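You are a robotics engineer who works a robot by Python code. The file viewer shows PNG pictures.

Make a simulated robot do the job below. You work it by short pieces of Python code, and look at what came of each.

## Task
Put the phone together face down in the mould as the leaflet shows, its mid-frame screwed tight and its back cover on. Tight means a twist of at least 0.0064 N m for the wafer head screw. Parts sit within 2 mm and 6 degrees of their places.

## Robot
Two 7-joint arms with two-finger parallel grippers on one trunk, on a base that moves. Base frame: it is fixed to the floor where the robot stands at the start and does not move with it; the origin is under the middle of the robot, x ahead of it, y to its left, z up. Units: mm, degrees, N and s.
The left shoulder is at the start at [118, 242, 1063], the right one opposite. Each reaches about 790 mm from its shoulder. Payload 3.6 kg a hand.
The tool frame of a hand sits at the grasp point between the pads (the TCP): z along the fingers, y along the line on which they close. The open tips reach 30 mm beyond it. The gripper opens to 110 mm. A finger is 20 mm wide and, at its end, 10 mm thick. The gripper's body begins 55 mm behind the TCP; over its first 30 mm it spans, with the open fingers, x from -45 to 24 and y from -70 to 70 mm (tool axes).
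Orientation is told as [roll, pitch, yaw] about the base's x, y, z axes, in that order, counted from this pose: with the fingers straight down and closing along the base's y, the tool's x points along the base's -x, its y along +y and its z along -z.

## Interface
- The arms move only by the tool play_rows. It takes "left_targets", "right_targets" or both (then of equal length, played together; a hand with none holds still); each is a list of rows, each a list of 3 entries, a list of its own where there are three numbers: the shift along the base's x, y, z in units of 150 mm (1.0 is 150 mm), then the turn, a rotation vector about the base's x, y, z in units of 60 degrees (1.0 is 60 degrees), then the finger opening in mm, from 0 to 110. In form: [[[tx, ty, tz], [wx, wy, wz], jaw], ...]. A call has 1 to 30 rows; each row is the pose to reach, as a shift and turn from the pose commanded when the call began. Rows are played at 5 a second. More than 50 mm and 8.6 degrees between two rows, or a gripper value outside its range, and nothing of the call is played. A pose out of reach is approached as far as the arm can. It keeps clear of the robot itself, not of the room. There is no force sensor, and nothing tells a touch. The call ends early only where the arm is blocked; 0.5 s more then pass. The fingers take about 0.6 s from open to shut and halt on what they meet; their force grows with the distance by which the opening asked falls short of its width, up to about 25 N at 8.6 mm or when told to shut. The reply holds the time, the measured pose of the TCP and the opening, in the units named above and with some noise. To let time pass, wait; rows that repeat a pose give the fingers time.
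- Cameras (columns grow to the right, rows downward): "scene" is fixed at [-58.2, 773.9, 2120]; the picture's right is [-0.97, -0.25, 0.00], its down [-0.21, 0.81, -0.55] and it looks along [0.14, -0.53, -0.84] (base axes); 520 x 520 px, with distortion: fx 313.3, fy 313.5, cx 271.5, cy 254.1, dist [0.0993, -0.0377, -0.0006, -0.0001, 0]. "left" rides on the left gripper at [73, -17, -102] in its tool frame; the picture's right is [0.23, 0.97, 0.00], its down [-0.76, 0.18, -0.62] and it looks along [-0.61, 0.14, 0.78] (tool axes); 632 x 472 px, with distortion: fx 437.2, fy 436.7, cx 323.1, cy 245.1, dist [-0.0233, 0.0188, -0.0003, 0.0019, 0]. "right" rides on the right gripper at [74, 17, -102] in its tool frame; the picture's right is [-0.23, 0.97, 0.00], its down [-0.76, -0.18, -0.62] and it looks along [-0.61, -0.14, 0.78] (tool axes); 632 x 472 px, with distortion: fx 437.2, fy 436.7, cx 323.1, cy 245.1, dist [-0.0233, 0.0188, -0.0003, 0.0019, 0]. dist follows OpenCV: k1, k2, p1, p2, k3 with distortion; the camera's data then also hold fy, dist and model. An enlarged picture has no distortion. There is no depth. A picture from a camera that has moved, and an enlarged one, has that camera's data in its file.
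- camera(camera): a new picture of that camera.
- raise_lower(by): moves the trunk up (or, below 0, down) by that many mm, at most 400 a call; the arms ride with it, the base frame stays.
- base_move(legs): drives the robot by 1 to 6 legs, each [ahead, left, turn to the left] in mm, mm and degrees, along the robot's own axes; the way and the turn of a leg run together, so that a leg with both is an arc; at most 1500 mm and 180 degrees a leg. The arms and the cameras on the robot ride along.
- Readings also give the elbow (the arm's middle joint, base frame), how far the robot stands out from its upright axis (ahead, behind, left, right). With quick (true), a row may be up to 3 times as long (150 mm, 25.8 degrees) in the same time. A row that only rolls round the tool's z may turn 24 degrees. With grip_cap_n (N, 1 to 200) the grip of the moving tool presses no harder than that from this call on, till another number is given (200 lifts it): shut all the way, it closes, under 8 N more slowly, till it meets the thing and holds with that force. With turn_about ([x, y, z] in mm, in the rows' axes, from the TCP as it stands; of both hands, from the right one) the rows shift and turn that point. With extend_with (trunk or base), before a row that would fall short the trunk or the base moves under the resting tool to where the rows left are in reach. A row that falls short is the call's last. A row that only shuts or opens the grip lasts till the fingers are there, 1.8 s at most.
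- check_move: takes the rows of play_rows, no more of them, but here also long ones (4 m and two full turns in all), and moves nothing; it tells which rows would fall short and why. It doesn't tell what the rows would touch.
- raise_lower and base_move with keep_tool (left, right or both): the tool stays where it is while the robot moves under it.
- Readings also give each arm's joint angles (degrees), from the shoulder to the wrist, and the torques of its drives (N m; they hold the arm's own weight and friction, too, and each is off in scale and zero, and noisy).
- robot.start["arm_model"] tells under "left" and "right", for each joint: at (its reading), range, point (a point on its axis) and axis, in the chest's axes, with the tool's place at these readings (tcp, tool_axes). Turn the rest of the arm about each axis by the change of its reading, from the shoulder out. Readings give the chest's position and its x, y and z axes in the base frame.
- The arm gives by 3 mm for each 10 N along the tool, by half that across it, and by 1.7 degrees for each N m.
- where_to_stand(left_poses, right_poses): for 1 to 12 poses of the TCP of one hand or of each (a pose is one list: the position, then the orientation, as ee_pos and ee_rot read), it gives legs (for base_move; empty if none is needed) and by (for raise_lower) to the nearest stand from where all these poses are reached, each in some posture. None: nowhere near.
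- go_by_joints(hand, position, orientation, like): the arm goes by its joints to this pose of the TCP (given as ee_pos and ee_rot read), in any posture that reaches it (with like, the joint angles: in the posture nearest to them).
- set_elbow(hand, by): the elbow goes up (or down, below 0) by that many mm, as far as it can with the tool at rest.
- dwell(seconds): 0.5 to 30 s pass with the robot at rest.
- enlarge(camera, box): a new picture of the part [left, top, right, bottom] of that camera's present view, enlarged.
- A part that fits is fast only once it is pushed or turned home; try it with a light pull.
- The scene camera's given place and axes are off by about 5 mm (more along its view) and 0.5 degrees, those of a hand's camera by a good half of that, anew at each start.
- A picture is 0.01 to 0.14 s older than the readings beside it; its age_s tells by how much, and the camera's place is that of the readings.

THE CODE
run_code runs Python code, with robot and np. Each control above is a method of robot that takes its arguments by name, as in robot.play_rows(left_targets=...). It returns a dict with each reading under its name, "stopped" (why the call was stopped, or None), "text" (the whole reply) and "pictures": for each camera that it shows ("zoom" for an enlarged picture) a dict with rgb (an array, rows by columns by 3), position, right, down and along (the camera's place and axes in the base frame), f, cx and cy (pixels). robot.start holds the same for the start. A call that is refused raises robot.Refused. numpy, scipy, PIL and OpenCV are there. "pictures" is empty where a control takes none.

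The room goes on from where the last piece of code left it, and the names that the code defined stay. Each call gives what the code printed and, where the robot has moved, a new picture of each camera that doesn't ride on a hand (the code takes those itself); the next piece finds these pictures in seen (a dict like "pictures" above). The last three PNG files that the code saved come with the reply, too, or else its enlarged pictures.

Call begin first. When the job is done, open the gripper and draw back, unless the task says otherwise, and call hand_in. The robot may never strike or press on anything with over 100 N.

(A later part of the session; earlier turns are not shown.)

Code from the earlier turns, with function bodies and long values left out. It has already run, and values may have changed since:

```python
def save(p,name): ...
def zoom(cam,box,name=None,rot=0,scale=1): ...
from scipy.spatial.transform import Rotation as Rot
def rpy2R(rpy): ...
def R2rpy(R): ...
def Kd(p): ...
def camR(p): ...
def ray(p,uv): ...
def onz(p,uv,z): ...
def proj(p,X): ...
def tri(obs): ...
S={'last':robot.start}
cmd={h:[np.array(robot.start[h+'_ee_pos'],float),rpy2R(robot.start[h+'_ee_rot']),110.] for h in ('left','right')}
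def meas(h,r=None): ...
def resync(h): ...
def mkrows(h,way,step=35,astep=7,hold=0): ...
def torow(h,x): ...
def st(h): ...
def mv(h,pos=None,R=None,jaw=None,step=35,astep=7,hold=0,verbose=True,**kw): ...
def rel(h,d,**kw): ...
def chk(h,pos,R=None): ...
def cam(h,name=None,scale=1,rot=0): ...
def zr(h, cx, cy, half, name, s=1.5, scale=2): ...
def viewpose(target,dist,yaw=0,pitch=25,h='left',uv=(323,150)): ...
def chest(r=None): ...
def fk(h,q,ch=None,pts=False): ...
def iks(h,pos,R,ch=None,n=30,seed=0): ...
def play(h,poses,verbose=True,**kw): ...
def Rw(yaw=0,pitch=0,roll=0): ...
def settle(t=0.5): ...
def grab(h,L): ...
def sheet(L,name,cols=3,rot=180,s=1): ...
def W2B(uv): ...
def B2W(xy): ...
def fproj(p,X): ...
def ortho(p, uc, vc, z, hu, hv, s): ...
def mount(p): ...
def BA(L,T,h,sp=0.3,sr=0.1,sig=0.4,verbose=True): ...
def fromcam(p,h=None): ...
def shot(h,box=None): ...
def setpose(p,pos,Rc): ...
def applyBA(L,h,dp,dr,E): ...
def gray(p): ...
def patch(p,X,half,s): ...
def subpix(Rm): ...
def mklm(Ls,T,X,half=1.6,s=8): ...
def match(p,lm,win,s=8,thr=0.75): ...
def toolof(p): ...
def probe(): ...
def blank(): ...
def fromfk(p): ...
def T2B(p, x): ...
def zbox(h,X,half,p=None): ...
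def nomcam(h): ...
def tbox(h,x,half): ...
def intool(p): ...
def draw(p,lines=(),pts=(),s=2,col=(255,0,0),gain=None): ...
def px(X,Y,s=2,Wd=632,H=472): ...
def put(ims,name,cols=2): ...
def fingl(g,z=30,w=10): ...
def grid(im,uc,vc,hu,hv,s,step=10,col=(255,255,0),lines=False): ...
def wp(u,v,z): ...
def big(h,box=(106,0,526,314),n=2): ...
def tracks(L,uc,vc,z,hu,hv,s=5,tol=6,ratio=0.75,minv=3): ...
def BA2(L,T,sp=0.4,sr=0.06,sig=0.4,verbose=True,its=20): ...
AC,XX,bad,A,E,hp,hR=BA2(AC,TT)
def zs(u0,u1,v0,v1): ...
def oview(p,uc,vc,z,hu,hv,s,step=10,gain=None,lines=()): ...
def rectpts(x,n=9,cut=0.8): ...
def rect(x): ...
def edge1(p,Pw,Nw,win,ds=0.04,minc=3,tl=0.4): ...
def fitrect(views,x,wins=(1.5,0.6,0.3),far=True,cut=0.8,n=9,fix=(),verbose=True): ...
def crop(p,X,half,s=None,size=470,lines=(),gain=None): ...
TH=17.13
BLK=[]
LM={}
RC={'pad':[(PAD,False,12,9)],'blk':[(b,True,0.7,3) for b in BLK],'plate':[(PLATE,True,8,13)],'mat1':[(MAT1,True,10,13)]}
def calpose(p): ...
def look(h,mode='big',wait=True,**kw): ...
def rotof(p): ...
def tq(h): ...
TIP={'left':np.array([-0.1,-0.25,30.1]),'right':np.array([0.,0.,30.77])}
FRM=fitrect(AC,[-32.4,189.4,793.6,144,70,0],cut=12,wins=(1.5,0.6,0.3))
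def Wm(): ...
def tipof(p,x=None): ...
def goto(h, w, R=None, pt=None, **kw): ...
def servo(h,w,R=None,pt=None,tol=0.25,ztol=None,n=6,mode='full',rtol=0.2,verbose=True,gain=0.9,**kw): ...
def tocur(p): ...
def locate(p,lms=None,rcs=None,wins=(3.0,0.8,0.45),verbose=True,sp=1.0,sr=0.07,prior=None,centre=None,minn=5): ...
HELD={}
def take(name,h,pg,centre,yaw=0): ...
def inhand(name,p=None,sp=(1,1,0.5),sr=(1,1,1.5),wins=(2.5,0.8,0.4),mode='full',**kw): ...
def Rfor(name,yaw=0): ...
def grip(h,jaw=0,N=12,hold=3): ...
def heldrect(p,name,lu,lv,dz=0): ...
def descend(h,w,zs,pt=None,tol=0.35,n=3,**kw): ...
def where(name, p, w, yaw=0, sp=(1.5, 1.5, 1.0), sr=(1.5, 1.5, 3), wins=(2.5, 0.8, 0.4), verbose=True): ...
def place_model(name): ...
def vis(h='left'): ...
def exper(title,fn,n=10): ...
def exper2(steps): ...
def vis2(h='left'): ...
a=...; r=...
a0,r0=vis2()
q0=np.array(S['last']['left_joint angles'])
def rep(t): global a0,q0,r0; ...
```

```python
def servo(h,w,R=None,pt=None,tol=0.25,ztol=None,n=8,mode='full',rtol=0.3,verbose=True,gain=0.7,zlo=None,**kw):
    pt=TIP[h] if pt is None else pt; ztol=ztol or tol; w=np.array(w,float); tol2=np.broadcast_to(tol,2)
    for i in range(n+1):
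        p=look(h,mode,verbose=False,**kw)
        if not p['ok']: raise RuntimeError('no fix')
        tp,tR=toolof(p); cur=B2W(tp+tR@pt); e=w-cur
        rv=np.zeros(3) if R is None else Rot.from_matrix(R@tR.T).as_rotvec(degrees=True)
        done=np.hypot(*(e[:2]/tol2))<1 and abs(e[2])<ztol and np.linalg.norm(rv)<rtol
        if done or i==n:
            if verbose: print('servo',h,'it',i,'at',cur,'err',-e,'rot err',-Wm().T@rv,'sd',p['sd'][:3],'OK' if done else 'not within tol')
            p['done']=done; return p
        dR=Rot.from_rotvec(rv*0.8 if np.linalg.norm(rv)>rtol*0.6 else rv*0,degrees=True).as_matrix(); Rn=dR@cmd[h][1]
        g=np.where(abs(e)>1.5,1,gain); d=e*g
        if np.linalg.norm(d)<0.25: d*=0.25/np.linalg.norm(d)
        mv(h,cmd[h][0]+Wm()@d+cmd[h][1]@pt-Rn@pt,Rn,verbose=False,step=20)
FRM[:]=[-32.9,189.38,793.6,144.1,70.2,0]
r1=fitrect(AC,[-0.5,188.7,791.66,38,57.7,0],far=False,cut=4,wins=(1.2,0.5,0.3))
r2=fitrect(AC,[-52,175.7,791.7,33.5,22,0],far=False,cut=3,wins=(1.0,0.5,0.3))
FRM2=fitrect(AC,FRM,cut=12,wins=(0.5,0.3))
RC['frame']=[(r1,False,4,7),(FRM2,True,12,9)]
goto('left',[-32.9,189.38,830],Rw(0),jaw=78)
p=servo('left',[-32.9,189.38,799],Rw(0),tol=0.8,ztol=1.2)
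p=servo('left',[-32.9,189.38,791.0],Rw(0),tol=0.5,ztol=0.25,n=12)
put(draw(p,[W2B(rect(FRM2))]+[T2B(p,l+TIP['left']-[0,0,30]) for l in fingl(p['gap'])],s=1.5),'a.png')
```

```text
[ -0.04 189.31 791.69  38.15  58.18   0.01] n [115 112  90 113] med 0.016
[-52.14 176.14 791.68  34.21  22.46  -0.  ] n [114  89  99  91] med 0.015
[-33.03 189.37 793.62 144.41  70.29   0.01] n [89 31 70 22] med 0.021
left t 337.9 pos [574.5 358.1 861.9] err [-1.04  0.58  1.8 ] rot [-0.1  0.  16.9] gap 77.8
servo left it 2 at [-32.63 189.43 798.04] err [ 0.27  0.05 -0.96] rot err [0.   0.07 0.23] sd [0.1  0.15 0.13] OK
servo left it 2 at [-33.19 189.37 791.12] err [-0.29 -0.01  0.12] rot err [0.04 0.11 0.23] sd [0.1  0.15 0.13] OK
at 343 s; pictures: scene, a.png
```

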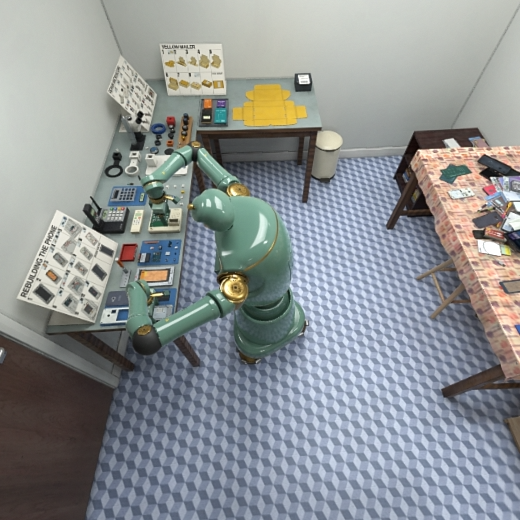

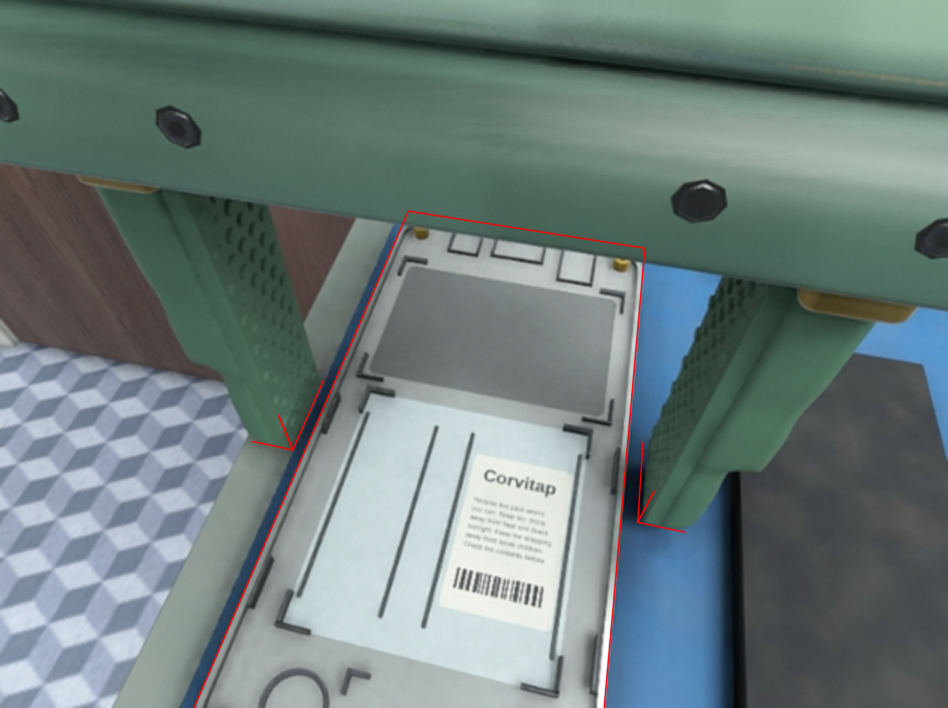

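```python
def grip(h,jaw=0,N=12):
    r=mv(h,jaw=jaw,verbose=False,grip_cap_n=N); r=settle(); print('gap',r[h+'_finger_gap'])
take('frame','left',p,[-33.03,189.35,790.4],0.0)
grip('left',0,12); rel('left',[0,0,8],step=4); q=inhand('frame')
assert abs(HELD['frame']['pt'][2]-30.5)<1.5
rel('left',[0,0,18],step=10)
goto('left',[0,0,816],Rfor('frame'),pt=HELD['frame']['pt'],step=20)
q=inhand('frame',mode='big'); LM.pop('disp'); RC.pop('disp')
p=servo('left',[0,0,801.5],Rfor('frame'),pt=HELD['frame']['pt'],tol=0.4,ztol=0.8,rtol=0.2,n=10)
put(draw(p,[W2B(rect(b)) for b in BLK]+[(heldrect(p,'frame',144.4,70.3,3.2),(0,255,0))],s=1.5),'a.png')
```

```text
gap 70.0
left t 345.5 pos [577.  358.5 828.4] err [ 2.04  2.19 -0.34] rot [ 0.   0.3 17.4] gap 70.0
  loc lm 32 edge 41 med 0.028 corr [ 0.36  0.15 -0.58 -0.05  0.11 -0.03] sd [0.05 0.02 0.1  0.12 0.07 0.03]
frame in tool [ 0.2  -0.17  0.14] tilt [-0.01  0.22  0.2 ]
left t 346.8 pos [576.4 356.8 844.8] err [ 1.44  0.49 -1.94] rot [ 0.   0.3 17.3] gap 70.0
left t 349.3 pos [665.2 185.6 845.2] err [ 2.19 -0.88 -1.04] rot [ 0.1  0.3 17.4] gap 70.0
  loc lm 33 edge 41 med 0.015 corr [ 0.33  0.05 -0.62  0.02  0.16 -0.04] sd [0.05 0.02 0.09 0.11 0.06 0.03]
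frame in tool [ 0.17 -0.07  0.1 ] tilt [0.06 0.27 0.19]
servo left it 4 at [ -0.04   0.36 800.75] err [-0.04  0.36 -0.75] rot err [-0.01 -0.02  0.  ] sd [0.1  0.1  0.08] OK
at 354 s; pictures: scene, a.png
```

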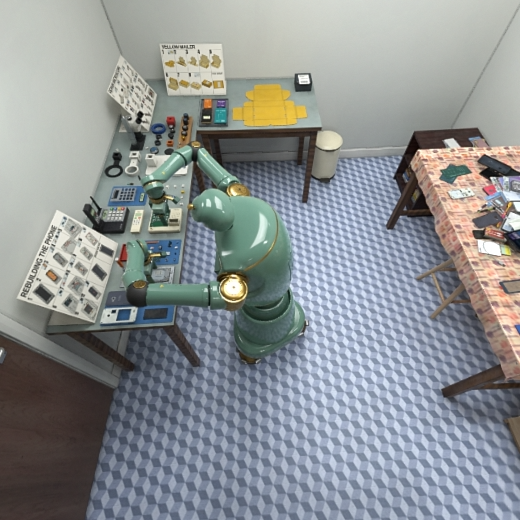

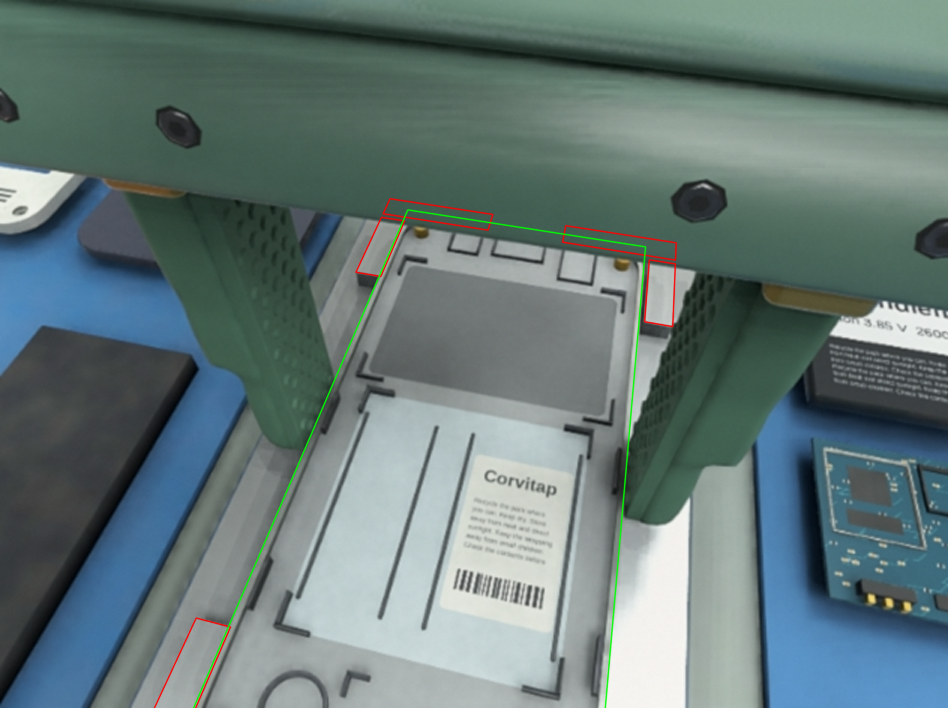

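```python
pt=HELD['frame']['pt']
p=descend('left',[0,0],[799,797.3],pt=pt,tol=0.45)
for i in range(4):
    z0=tipof(p,pt)[2]; rel('left',[0,0,-0.7],verbose=False); p=look('left','full',verbose=False); print(tipof(p,pt),tq('left')[:3])
    if tipof(p,pt)[2]<796.6: break
q=inhand('frame',p)
mv('left',jaw=80,verbose=False); rel('left',[0,0,30],step=15)
p=look('left'); where('frame',p,[0,0,796.4])
put(draw(p,[W2B(rect([0,0,799.6,144.2,70.2,0]))],s=0.9),'a.png')
```

```text
servo left it 1 at [  0.09   0.22 799.19] err [0.09 0.22 0.19] rot err [0. 0. 0.] sd [0.1  0.09 0.08] OK
servo left it 1 at [ -0.28   0.14 797.44] err [-0.28  0.14  0.14] rot err [0. 0. 0.] sd [0.1  0.09 0.08] OK
[ -0.17   0.35 796.52] [14.82  0.75  6.48]
  loc lm 33 edge 41 med 0.028 corr [ 0.35  0.14 -0.57  0.02  0.21 -0.04] sd [0.06 0.02 0.1  0.12 0.07 0.03]
frame in tool [ 0.19 -0.16  0.15] tilt [0.06 0.32 0.19]
left t 359.8 pos [662.  185.2 856.5] err [-0.41 -0.37 -0.56] rot [ 0.   0.2 17.3] gap 79.9
  loc lm 4 edge 59 med 0.020 corr [-0.92 -0.78  1.35 -0.01 -0.01 -0.05] sd [0.16 0.17 0.13 0.04 0.05 0.03]
  loc lm 30 edge 44 med 0.037 corr [ 0.44 -0.18 -0.32 -0.41 -1.13  0.04] sd [0.08 0.02 0.18 0.16 0.1  0.04]
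frame lies at [ -0.43   0.18 796.73] rot [ 0.41  1.13 -0.04]
at 360 s; pictures: scene, a.png
```

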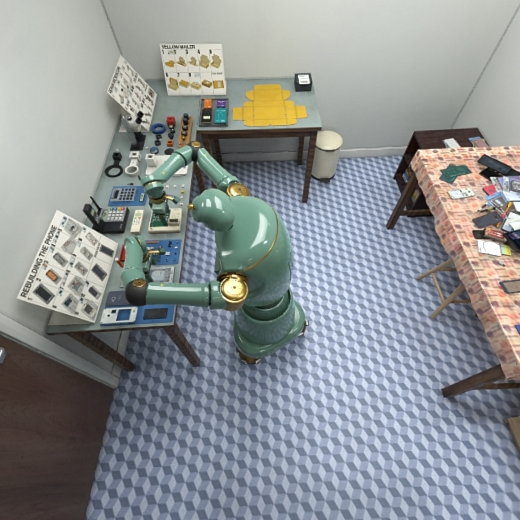

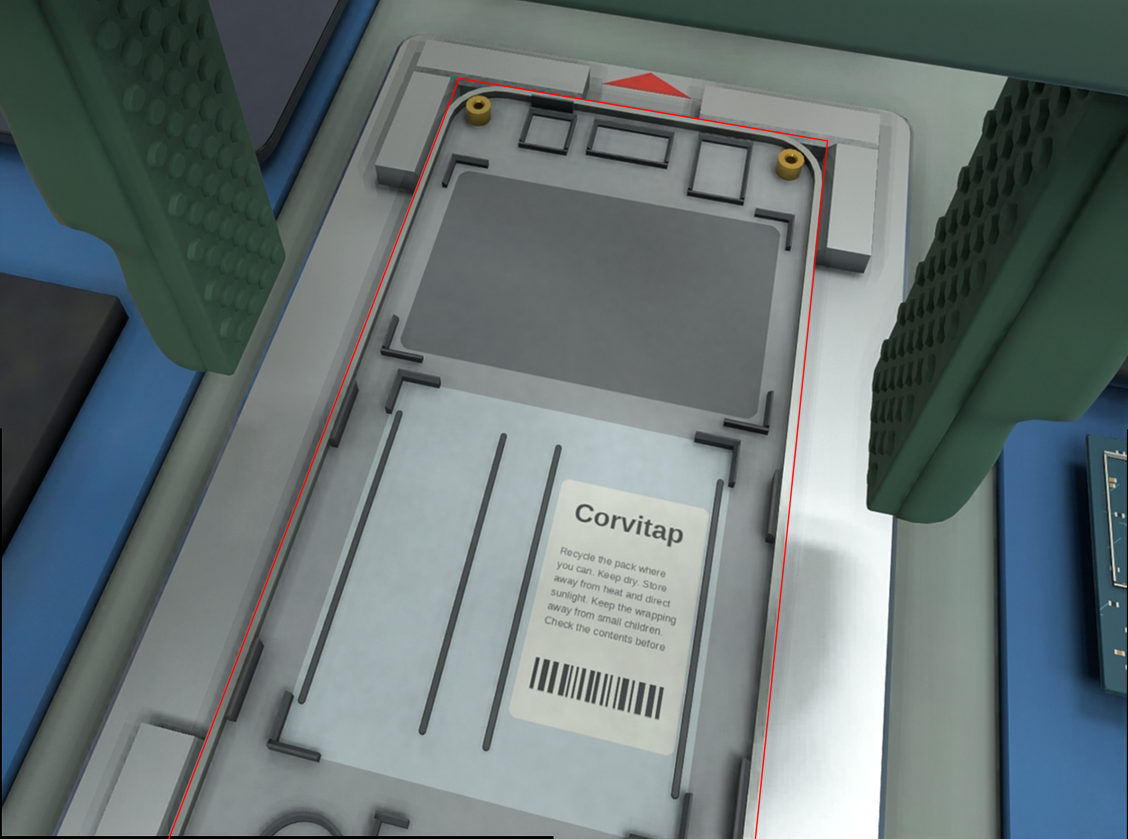

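```python
P,R=viewpose(wp(-30,0,796),190,TH+60,-15,'left'); print(B2W(P)); mv('left',P,R,jaw=100)
p=look('left'); where('frame',p,[-0.4,0.2,796.6])
def zat(p,Xw,half=53):
    h=p['hand']; b=shot(h); b=setpose(b,p['position'],camR(p)); z=shot(h,zbox(h,W2B(np.array(Xw,float)),half,b)); z=setpose(z,p['position'],camR(p)); gray(z); return z
put([draw(zat(p,w),s=1.3,gain=0.8) for w in ([-66,-25,797],[-10,-35,797])],'a.png')
```

```text
[-41.69 -24.01 859.48]
left t 362.5 pos [633.2 149.7 859.4] err [ 3.05 -1.1  -0.08] rot [  0.1 -14.9  77.3] gap 99.6
  loc lm 8 edge 68 med 0.021 corr [-1.24 -1.04  1.17  0.02 -0.05  0.03] sd [0.11 0.1  0.14 0.03 0.03 0.02]
  loc lm 34 edge 30 med 0.011 corr [-0.2  -0.03  0.29 -0.08  0.02  0.02] sd [0.09 0.14 0.17 0.08 0.05 0.05]
frame lies at [ -0.2    0.23 796.31] rot [ 0.08 -0.02 -0.02]
at 363 s; pictures: scene, a.png
```

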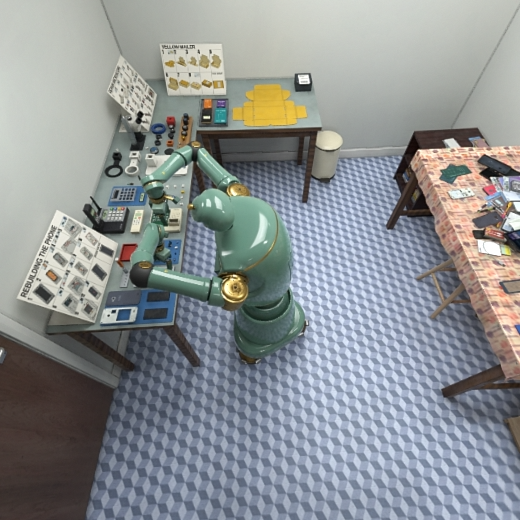

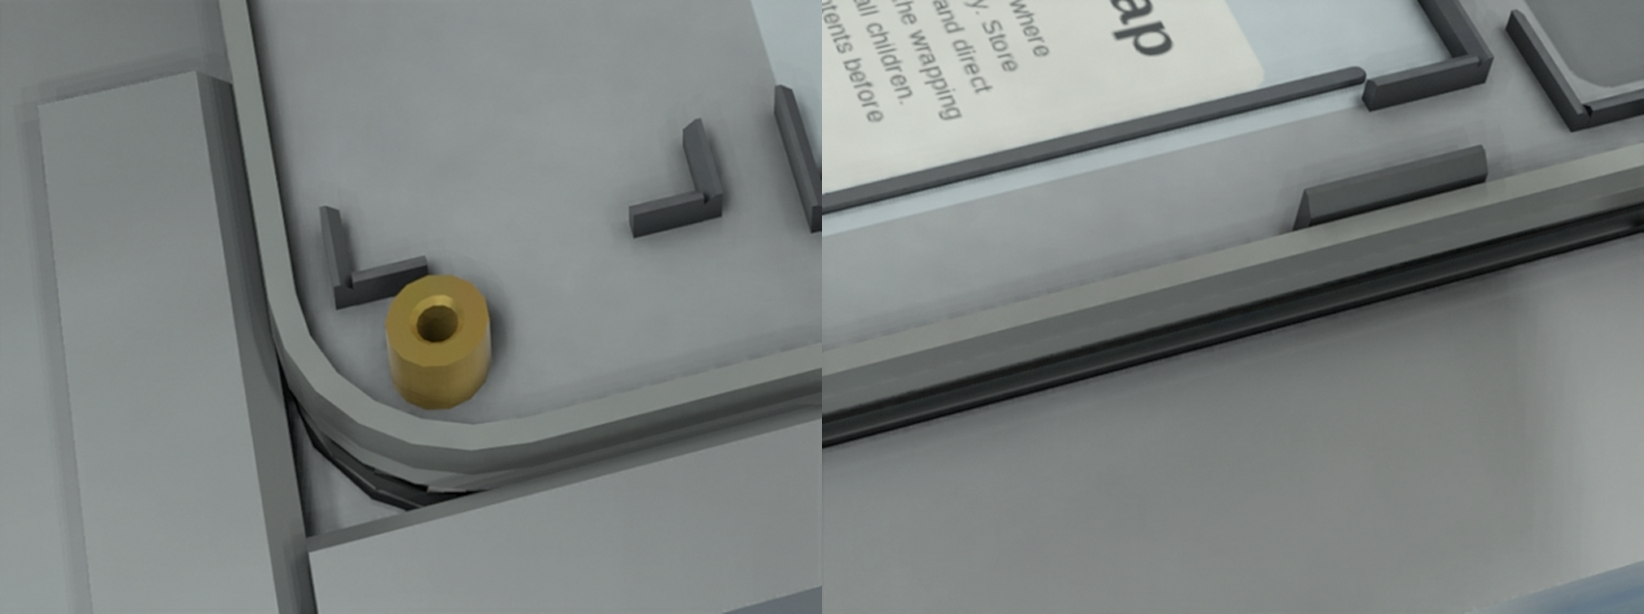

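```python
place_model('frame')
def press(h,w,depth=4,R=None,tol=0.6,up=12,hover=3,**kw):
    # w: point of the surface to press with the tips
    p=servo(h,[w[0],w[1],w[2]+hover],R,tol=tol,ztol=0.8,**kw); z0=tipof(p)[2]; t0=tq(h)
    rel(h,[0,0,w[2]-z0-depth],step=2.5,verbose=False); p=look(h,'full',verbose=False,**kw); print('pressed at',tipof(p),'dtorque',(tq(h)-t0)[:3])
    rel(h,[0,0,depth+up],step=8,verbose=False); return p
goto('left',[12,0,825],Rw(0),jaw=0)
p=press('left',[12,0,797.6],depth=4.5,R=Rw(0))
FV=[]
for (tg,d,yaw,pit) in [((20,0,797),170,0,20),((-35,0,797),170,0,25),((30,0,797),170,90,-10),((-35,0,797),170,90,-10),((-20,0,797),180,150,0)]:
    P,R=viewpose(wp(*tg),d,TH+yaw,pit,'left')
    P[2]=max(P[2],850); mv('left',P,R,jaw=110,verbose=False); p=look('left',lms=['mould','board','batt','cover'],rcs=['blk','plate','mat1']); FV.append(p); where('frame',p,[-0.2,0.23,796.31],wins=(0.8,0.4),verbose=False)
put([oview(FV[0],42,0,797.6,34,38,12,step=5),oview(FV[1],-40,0,797.6,34,38,12,step=5)],'a.png')
```

```text
left t 365.4 pos [675.2 192.8 854.1] err [ 0.98  3.04 -1.  ] rot [ 0.   0.2 17.2] gap 55.6
servo left it 2 at [ 11.88   0.35 800.14] err [-0.12  0.35 -0.46] rot err [-0.01 -0.13  0.01] sd [0.07 0.06 0.06] OK
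pressed at [ 12.29  -0.95 798.29] dtorque [-2.9  -0.54 -2.29]
  loc lm 5 edge 58 med 0.015 corr [ 1.37  0.95  0.15  0.01 -0.02  0.01] sd [0.19 0.2  0.09 0.06 0.06 0.03]
frame lies at [  0.23  -0.25 796.29] rot [-0.01 -0.07 -0.03]
  loc lm 3 edge 43 med 0.012 corr [ 0.59  0.26  0.2  -0.    0.   -0.07] sd [0.2  0.22 0.1  0.07 0.06 0.03]
frame lies at [  0.24  -0.27 796.36] rot [-0.05 -0.11 -0.02]
  loc lm 9 edge 46 med 0.020 corr [ 0.76  0.26  0.37 -0.01 -0.02 -0.01] sd [0.14 0.08 0.22 0.05 0.03 0.02]
frame lies at [  0.25  -0.17 796.24] rot [0.16 0.01 0.03]
  loc lm 2 edge 45 med 0.014 corr [ 0.23  0.11  0.37 -0.   -0.   -0.08] sd [0.18 0.13 0.22 0.06 0.04 0.04]
frame lies at [  0.19  -0.14 796.25] rot [0.11 0.   0.01]
  loc lm 3 edge 55 med 0.019 corr [ 1.17  0.22  0.2   0.01 -0.03  0.04] sd [0.19 0.19 0.13 0.05 0.05 0.03]
frame lies at [  0.2   -0.23 796.27] rot [0.03 0.07 0.  ]
at 382 s; pictures: scene, a.png
```

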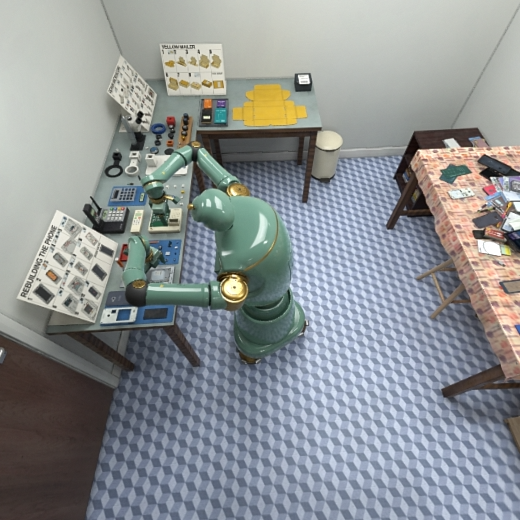

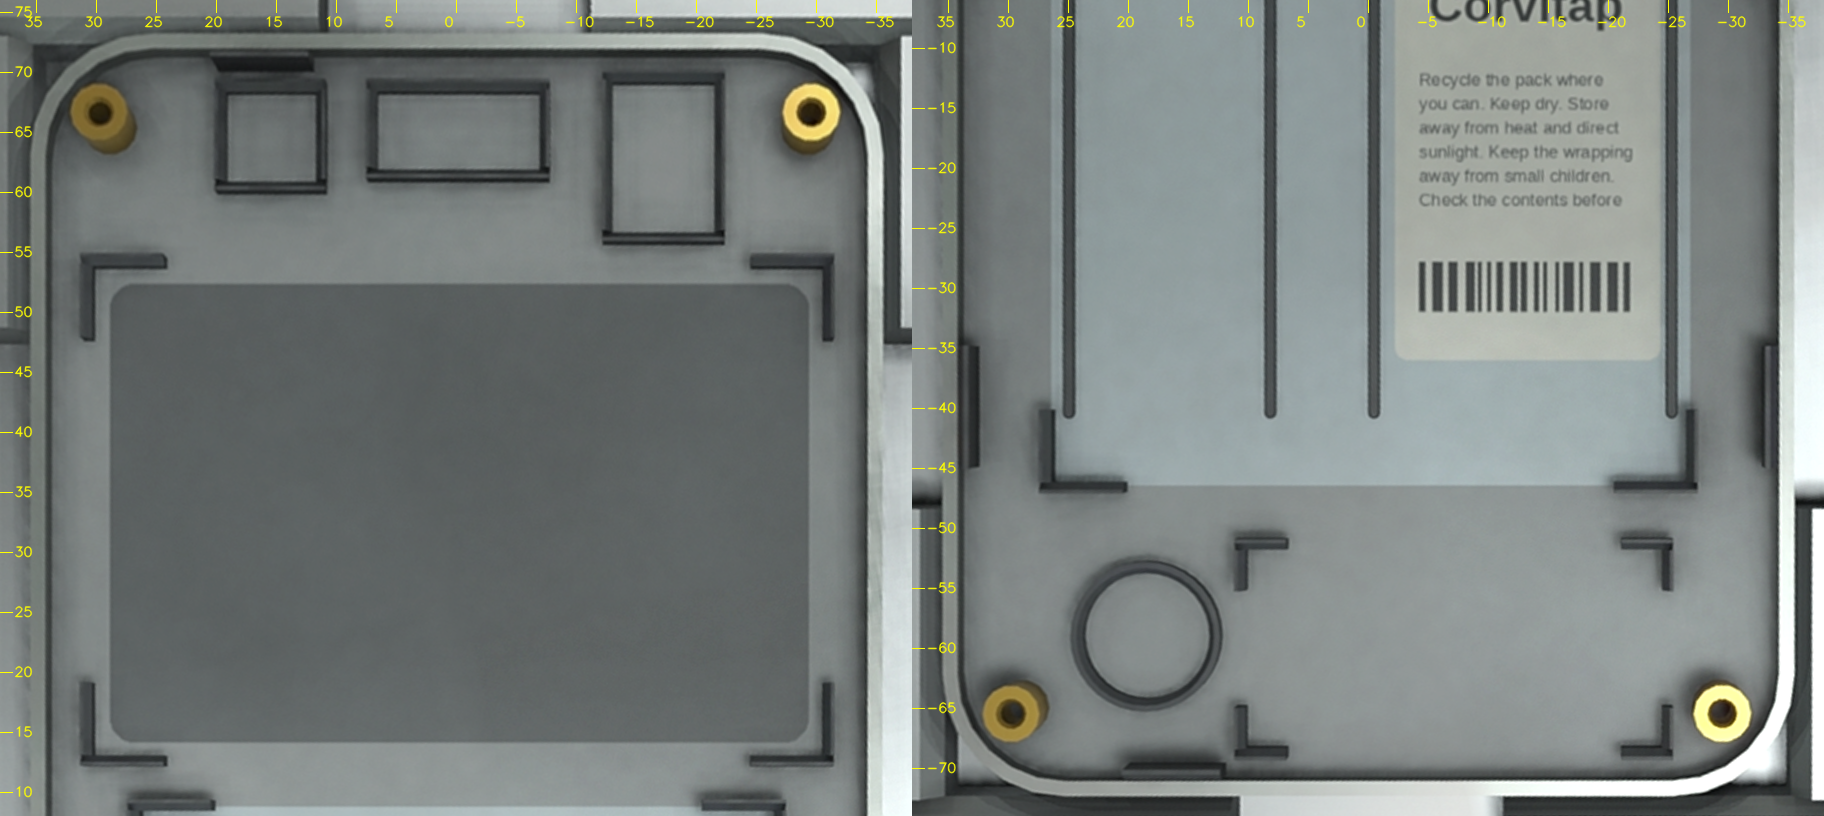

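```python
HELD['frame']['now']=(wp(0.22,-0.2,796.28),np.eye(3)); place_model('frame')
FV=[locate(p,['frame','mould','board','batt','cover'],['frame','blk','plate','mat1'],verbose=False) for p in FV]
def inner(views,x,**kw):
    return fitrect(views,x,far=False,**kw)
PK={}
for nm,x in dict(fcam=[64.5,15.3,798.5,9.1,9.1,0],ear=[65.0,-0.2,798.5,8.1,15.1,0],jack=[62.7,-17.3,798.5,14.1,10.1,0]).items():
    print(nm,end=' '); PK[nm]=fitrect(FV+[],x,wins=(0.45,0.25),cut=0.7,n=7,fix=(5,))
for nm,x in dict(board=[33.2,-0.2,798.7,42.2,62.2,0],batt=[-18.8,-0.2,799,56.2,54.2,0],sub=[-59.8,-7.2,798.6,18.2,36.2,0]).items():
    print(nm,end=' '); 
    _rp=rectpts
    def rectpts(x,n=9,cut=0.8):
        P=_rp(x,41,0.99); uc,vc=x[:2]; keep=[]
        out=[]
        for k in range(4):
            a,b=P[41*k],P[41*k+40]; Ln=np.linalg.norm(b[:3]-a[:3])
            for d in (1.5,2.2,3,Ln-3,Ln-2.2,Ln-1.5): out.append(a+(b-a)*d/Ln)
        return np.array(out)
    try: PK[nm]=fitrect(FV,x,wins=(0.45,0.25),n=6,fix=(5,))
    finally: rectpts=_rp
put([crop(FV[k],[63,0,798],27,size=620,gain=0.8,lines=[rect(PK[n]) for n in PK]) for k in (0,2,4)]+[crop(FV[k],[-58,3,798],32,size=620,gain=0.8,lines=[rect(PK[n]) for n in PK]) for k in (1,3,4)],'a.png',3)
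```

```text
fcam [ 64.39  15.32 799.1    9.05   9.11   0.  ] n [9 0 6 0] med 0.005
ear [ 64.91  -0.17 798.94   8.05  15.11   0.  ] n [12  0 14  0] med 0.010
jack [ 62.44 -17.25 798.94  13.97  10.2    0.  ] n [13  0 10  6] med 0.006
board [ 33.28  -0.05 799.23  42.25  62.     0.  ] n [12 12 20  9] med 0.006
batt [-18.72  -0.05 799.83  56.02  53.98   0.  ] n [16 12 24 14] med 0.014
sub [-59.64  -7.05 799.51  18.12  35.95   0.  ] n [ 0 18 14 11] med 0.015
at 382 s; pictures: a.png
```

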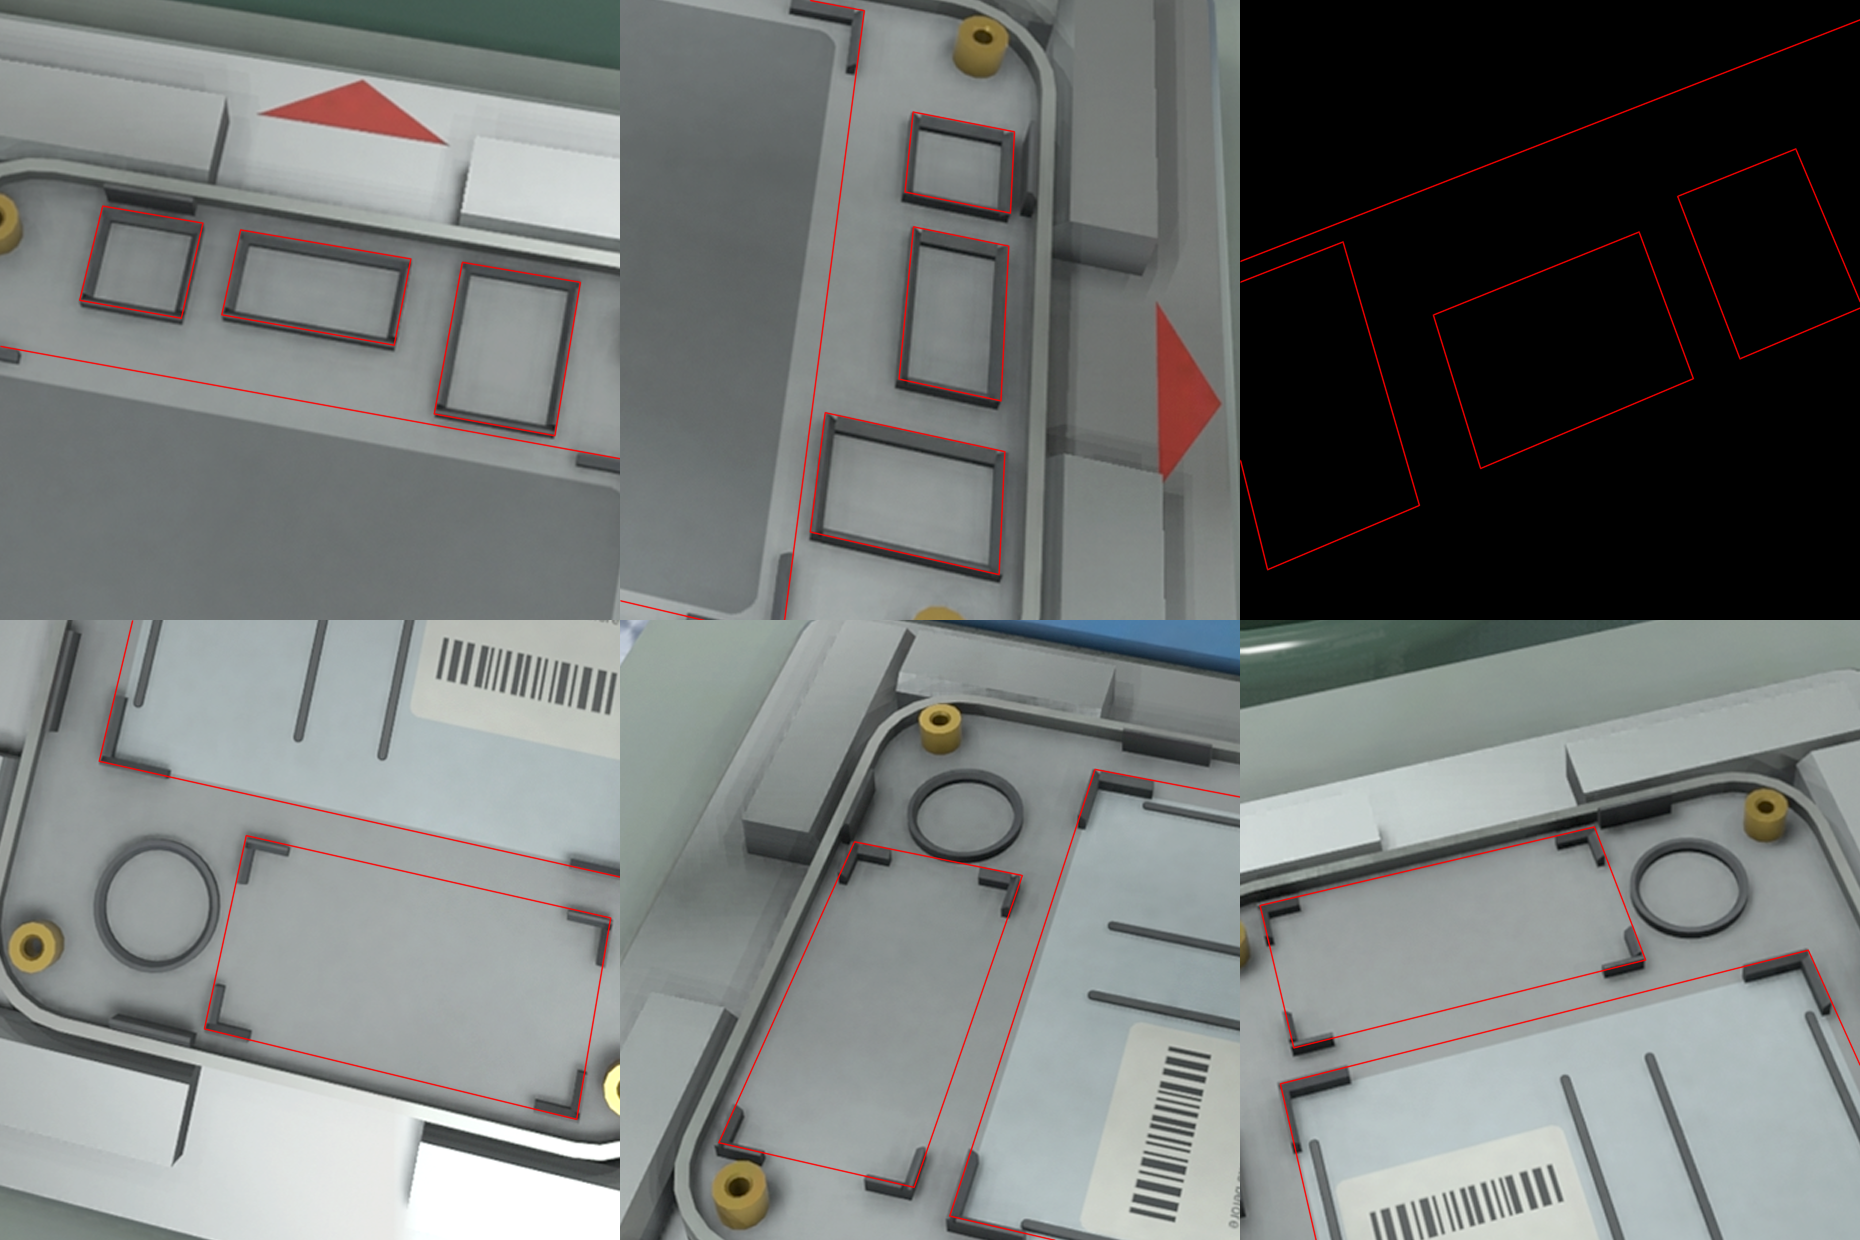

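```python
RC['pk']=[(PK[n],True,0.7,5) for n in ('fcam','ear','jack')]
SV=[]
for (tg,d,yaw,pit) in [((120,10,815),230,0,-20),((120,10,800),200,0,-8),((115,10,815),240,35,-25)]:
    P,R=viewpose(wp(*tg),d,TH+yaw,pit,'left'); print(B2W(P))
    mv('left',P,R,jaw=110,verbose=False); p=look('left'); SV.append(p)
sheet(SV,'a.png',cols=3,s=0.5)
```

```text
[ 59.4    4.15 903.66]
  loc lm 11 edge 83 med 0.023 corr [ 0.63  0.98 -0.17  0.03 -0.02 -0.06] sd [0.17 0.18 0.16 0.04 0.05 0.03]
[ 95.76   7.13 874.52]
  loc lm 6 edge 70 med 0.013 corr [ 1.11  0.66  0.23 -0.01 -0.01 -0.  ] sd [0.18 0.18 0.14 0.05 0.06 0.03]
[ 56.82 -39.09 904.33]
  loc lm 16 edge 98 med 0.041 corr [ 1.18  0.58  0.65  0.03 -0.09 -0.03] sd [0.16 0.09 0.17 0.03 0.04 0.02]
at 391 s; pictures: scene, a.png
```

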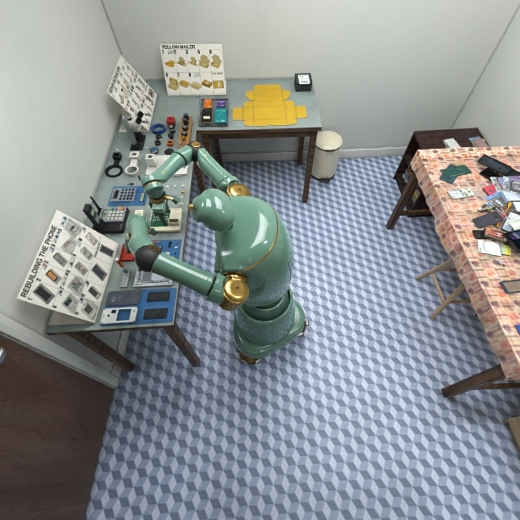

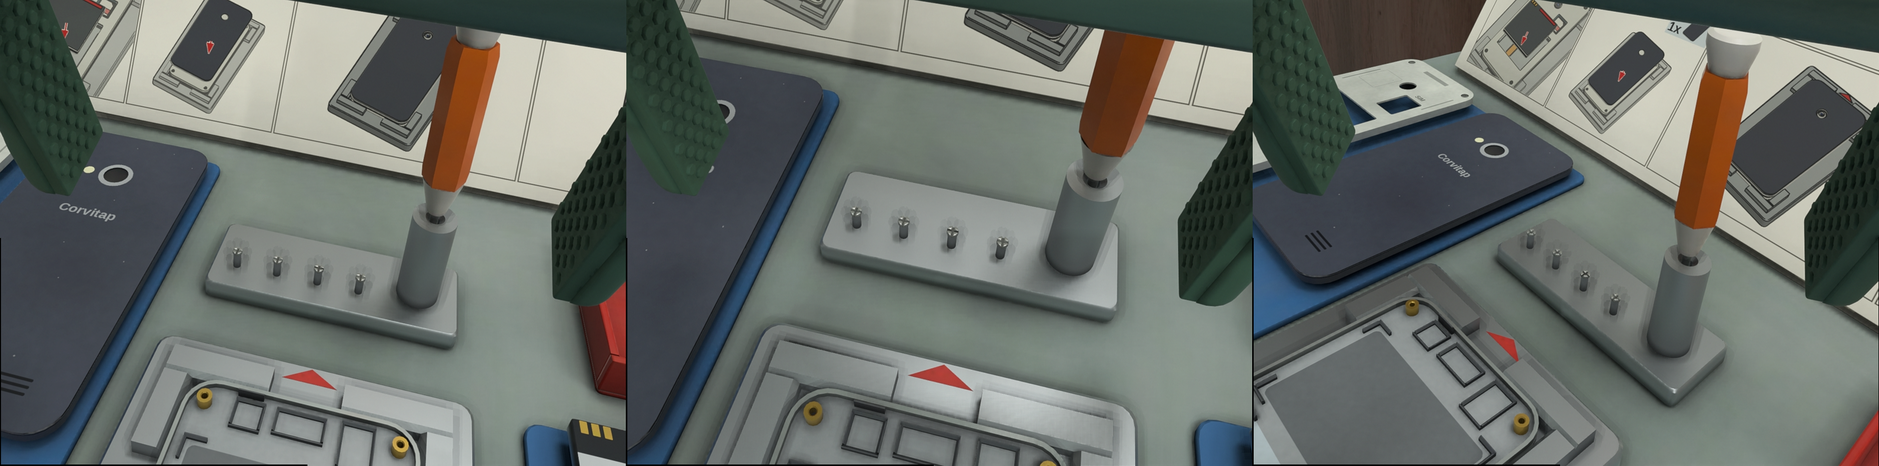

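```python
def pxs(p,X,Y,s): H,Wd=p['rgb'].shape[:2]; return px(X,Y,s,Wd,H)
def triw(obs): X,e=tri(obs); return B2W(X),np.round(e,2)
w=SV[0]['rgb'].shape[1]*0.5
print('holder',triw([(SV[0],pxs(SV[0],435,218,.5)),(SV[1],pxs(SV[1],1097-w,183,.5)),(SV[2],pxs(SV[2],1689-2*w,259,.5))]))
print('cap',triw([(AC[23],pxs(AC[23],568,153,1)),(SV[2],pxs(SV[2],1733-2*w,37,.5))]))
SC=[]
for a,b,c in (((237,251),(856,211),(1530,234)),((277,260),(903,221),(1556,253)),((318,269),(952,231),(1584,275)),((359,278),(1001,241),(1614,297))):
    X,e=triw([(SV[0],pxs(SV[0],*a,.5)),(SV[1],pxs(SV[1],b[0]-w,b[1],.5)),(SV[2],pxs(SV[2],c[0]-2*w,c[1],.5))]); SC.append(X); print(X,e)
z1=zat(SV[2],SC[3],26); z2=zat(SV[2],[129,-33,825],53)
put([draw(z1,s=1.3),draw(z2,s=1.3)],'a.png')
```

```text
holder (array([134.28, -32.55, 826.96]), array([0.48, 0.69, 0.55]))
cap (array([131.86, -31.66, 907.64]), array([0.37, 0.37]))
[129.24  38.14 795.58] [0.26 0.33 0.59]
[129.06  22.19 795.88] [0.08 0.24 0.29]
[129.15   6.15 795.71] [0.07 0.32 0.36]
[129.02  -9.6  796.05] [0.18 0.29 0.16]
at 391 s; pictures: a.png
```

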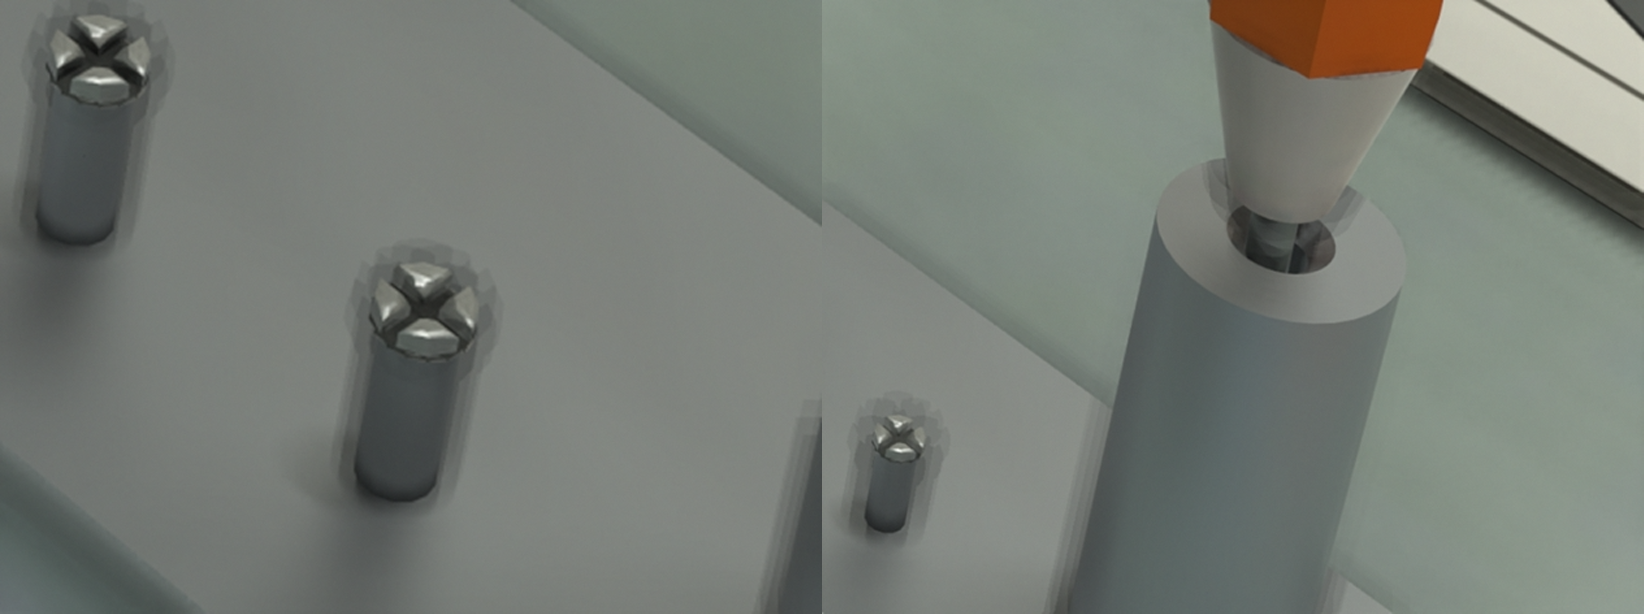

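```python
mv('left',wp(0,40,930),Rw(20)); mv('left',wp(-40,200,950),Rw(20))
cmd['right'][2]=0
goto('right',[-60,-100,880],Rw(0),jaw=0); goto('right',[-60,-52,815])
def touch(h,w,zmin,step=0.7,**kw):
    p=look(h,'full',verbose=False,**kw); t=tipof(p); c0=cmd[h][0][2]-t[2]; n=0
    while True:
        e=np.array(w[:2])-t[:2]; rel(h,Wm()@np.r_[np.clip(e*0.5,-.4,.4),-step],verbose=False); p=look(h,'full',verbose=False,**kw); t2=tipof(p); lag=t2[2]-(cmd[h][0][2]-c0)
        print('  ',t2,'lag %.2f'%lag,tq(h)[:3]); n=n+1 if abs(t2[2]-t[2])<0.08 else 0; t=t2
        if n>=2 or lag>1.8 or t[2]<zmin: return p
p=servo('right',[-60,-52.3,800.5],Rw(0),tol=0.5,ztol=0.6)
p=touch('right',[-60,-52.3],795); put(draw(zat(p,[-68,-46,799]),s=1.3),'a.png')
rel('right',[0,0,10])
```

```text
left t 392.4 pos [650.4 224.1 928.2] err [-0.74 -0.14 -1.8 ] rot [ 0.  -0.3 37. ] gap 109.9
left t 393.8 pos [561.3 366.1 947.3] err [-4.49  0.74 -2.7 ] rot [-0.2 -0.2 37. ] gap 109.9
right t 395.2 pos [634.3  72.8 912. ] err [-1.46 -0.2   1.23] rot [-0.1  0.4 16.9] gap 0.0
right t 396.2 pos [622.6 119.3 845.3] err [ 0.98  0.43 -0.47] rot [-0.1  0.3 17.1] gap 0.0
servo right it 3 at [-60.02 -52.47 800.75] err [-0.02 -0.17  0.25] rot err [-0.    0.29 -0.03] sd [0.11 0.08 0.1 ] OK
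   [-60.06 -52.42 800.72] lag 0.70 [13.85  0.11  6.98]
   [-60.17 -51.74 800.  ] lag 0.68 [13.83  0.32  6.99]
   [-59.64 -51.69 799.43] lag 0.81 [13.76 -0.11  7.05]
   [-60.06 -51.59 798.93] lag 1.01 [13.65 -0.05  6.95]
   [-59.79 -52.13 798.88] lag 1.65 [13.37  1.01  6.41]
   [-59.82 -52.14 798.85] lag 2.33 [12.81  1.55  5.56]
right t 406.1 pos [620.8 118.  838.9] err [-0.53  1.2   1.93] rot [ 0.   0.3 17. ] gap 0.0
at 406 s; pictures: scene, a.png
```

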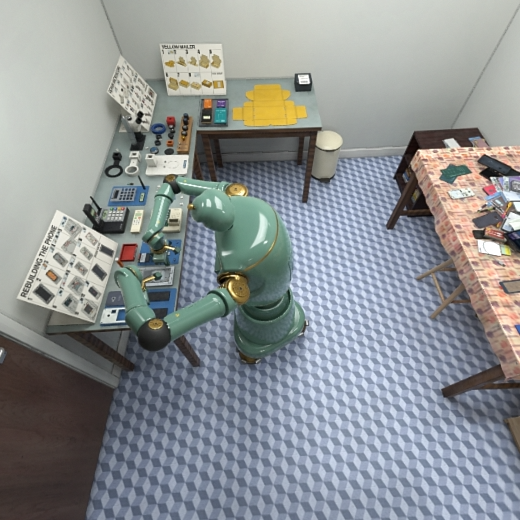

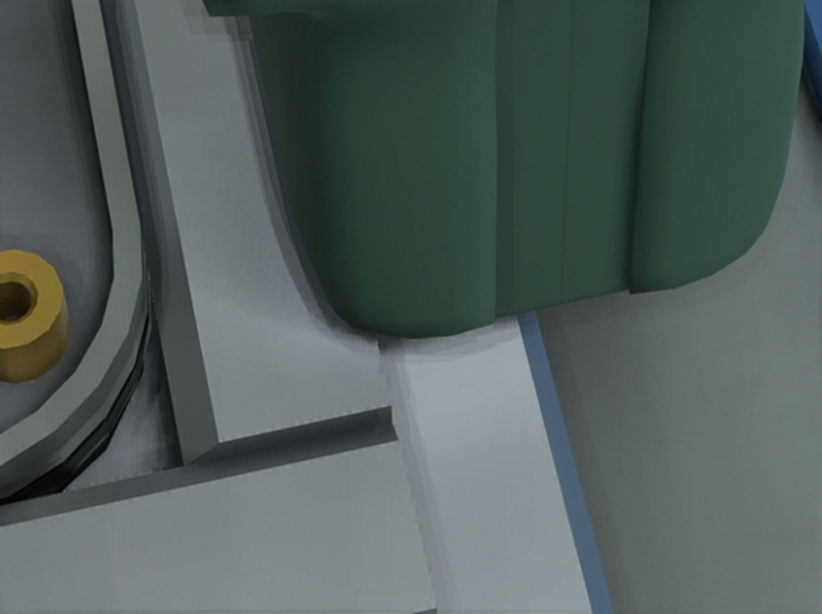

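```python
rel('right',[0,0,40],verbose=False)
CV=[]
for (tg,d,yaw,pit) in [((-68,-140,792),200,0,25),((-66,-150,792),210,-90,-5),((-62,-145,792),215,-180,0),((-55,-160,792),200,-235,5),((10,-165,792),220,-180,5)]:
    P,R=viewpose(wp(*tg),d,TH+yaw,pit,'right'); print(B2W(P))
    mv('right',P,R,jaw=110,verbose=False); p=look('right'); CV.append(p)
sheet(CV,'a.png',cols=3,s=0.5); print(S['last']['right_joint angles'])
```

```text
[ -47.74 -137.13  867.7 ]
  loc lm 31 edge 20 med 0.014 corr [-0.23 -0.05  1.54 -0.01 -0.02  0.05] sd [0.22 0.19 0.08 0.05 0.06 0.03]
[ -62.14 -124.6   876.23]
  loc lm 28 edge 22 med 0.016 corr [ 0.11 -0.33  0.03 -0.04 -0.06 -0.07] sd [0.18 0.1  0.11 0.03 0.05 0.03]
[ -41.87 -149.36  882.6 ]
  loc lm 35 edge 29 med 0.013 corr [-1.8  -0.26  1.47 -0.02  0.01 -0.  ] sd [0.16 0.17 0.11 0.04 0.05 0.03]
[ -53.42 -167.26  870.06]
  loc lm 25 edge 20 med 0.023 corr [-1.57  0.27  1.35  0.03  0.03 -0.02] sd [0.2  0.16 0.12 0.04 0.05 0.03]
[  23.92 -169.86  888.66]
  loc lm 83 edge 31 med 0.025 corr [-1.89  0.3   1.06 -0.    0.07  0.04] sd [0.12 0.14 0.1  0.03 0.03 0.02]
[102.9, 37.5, -84.0, 101.4, -133.0, 112.8, 24.8]
at 421 s; pictures: scene, a.png
```

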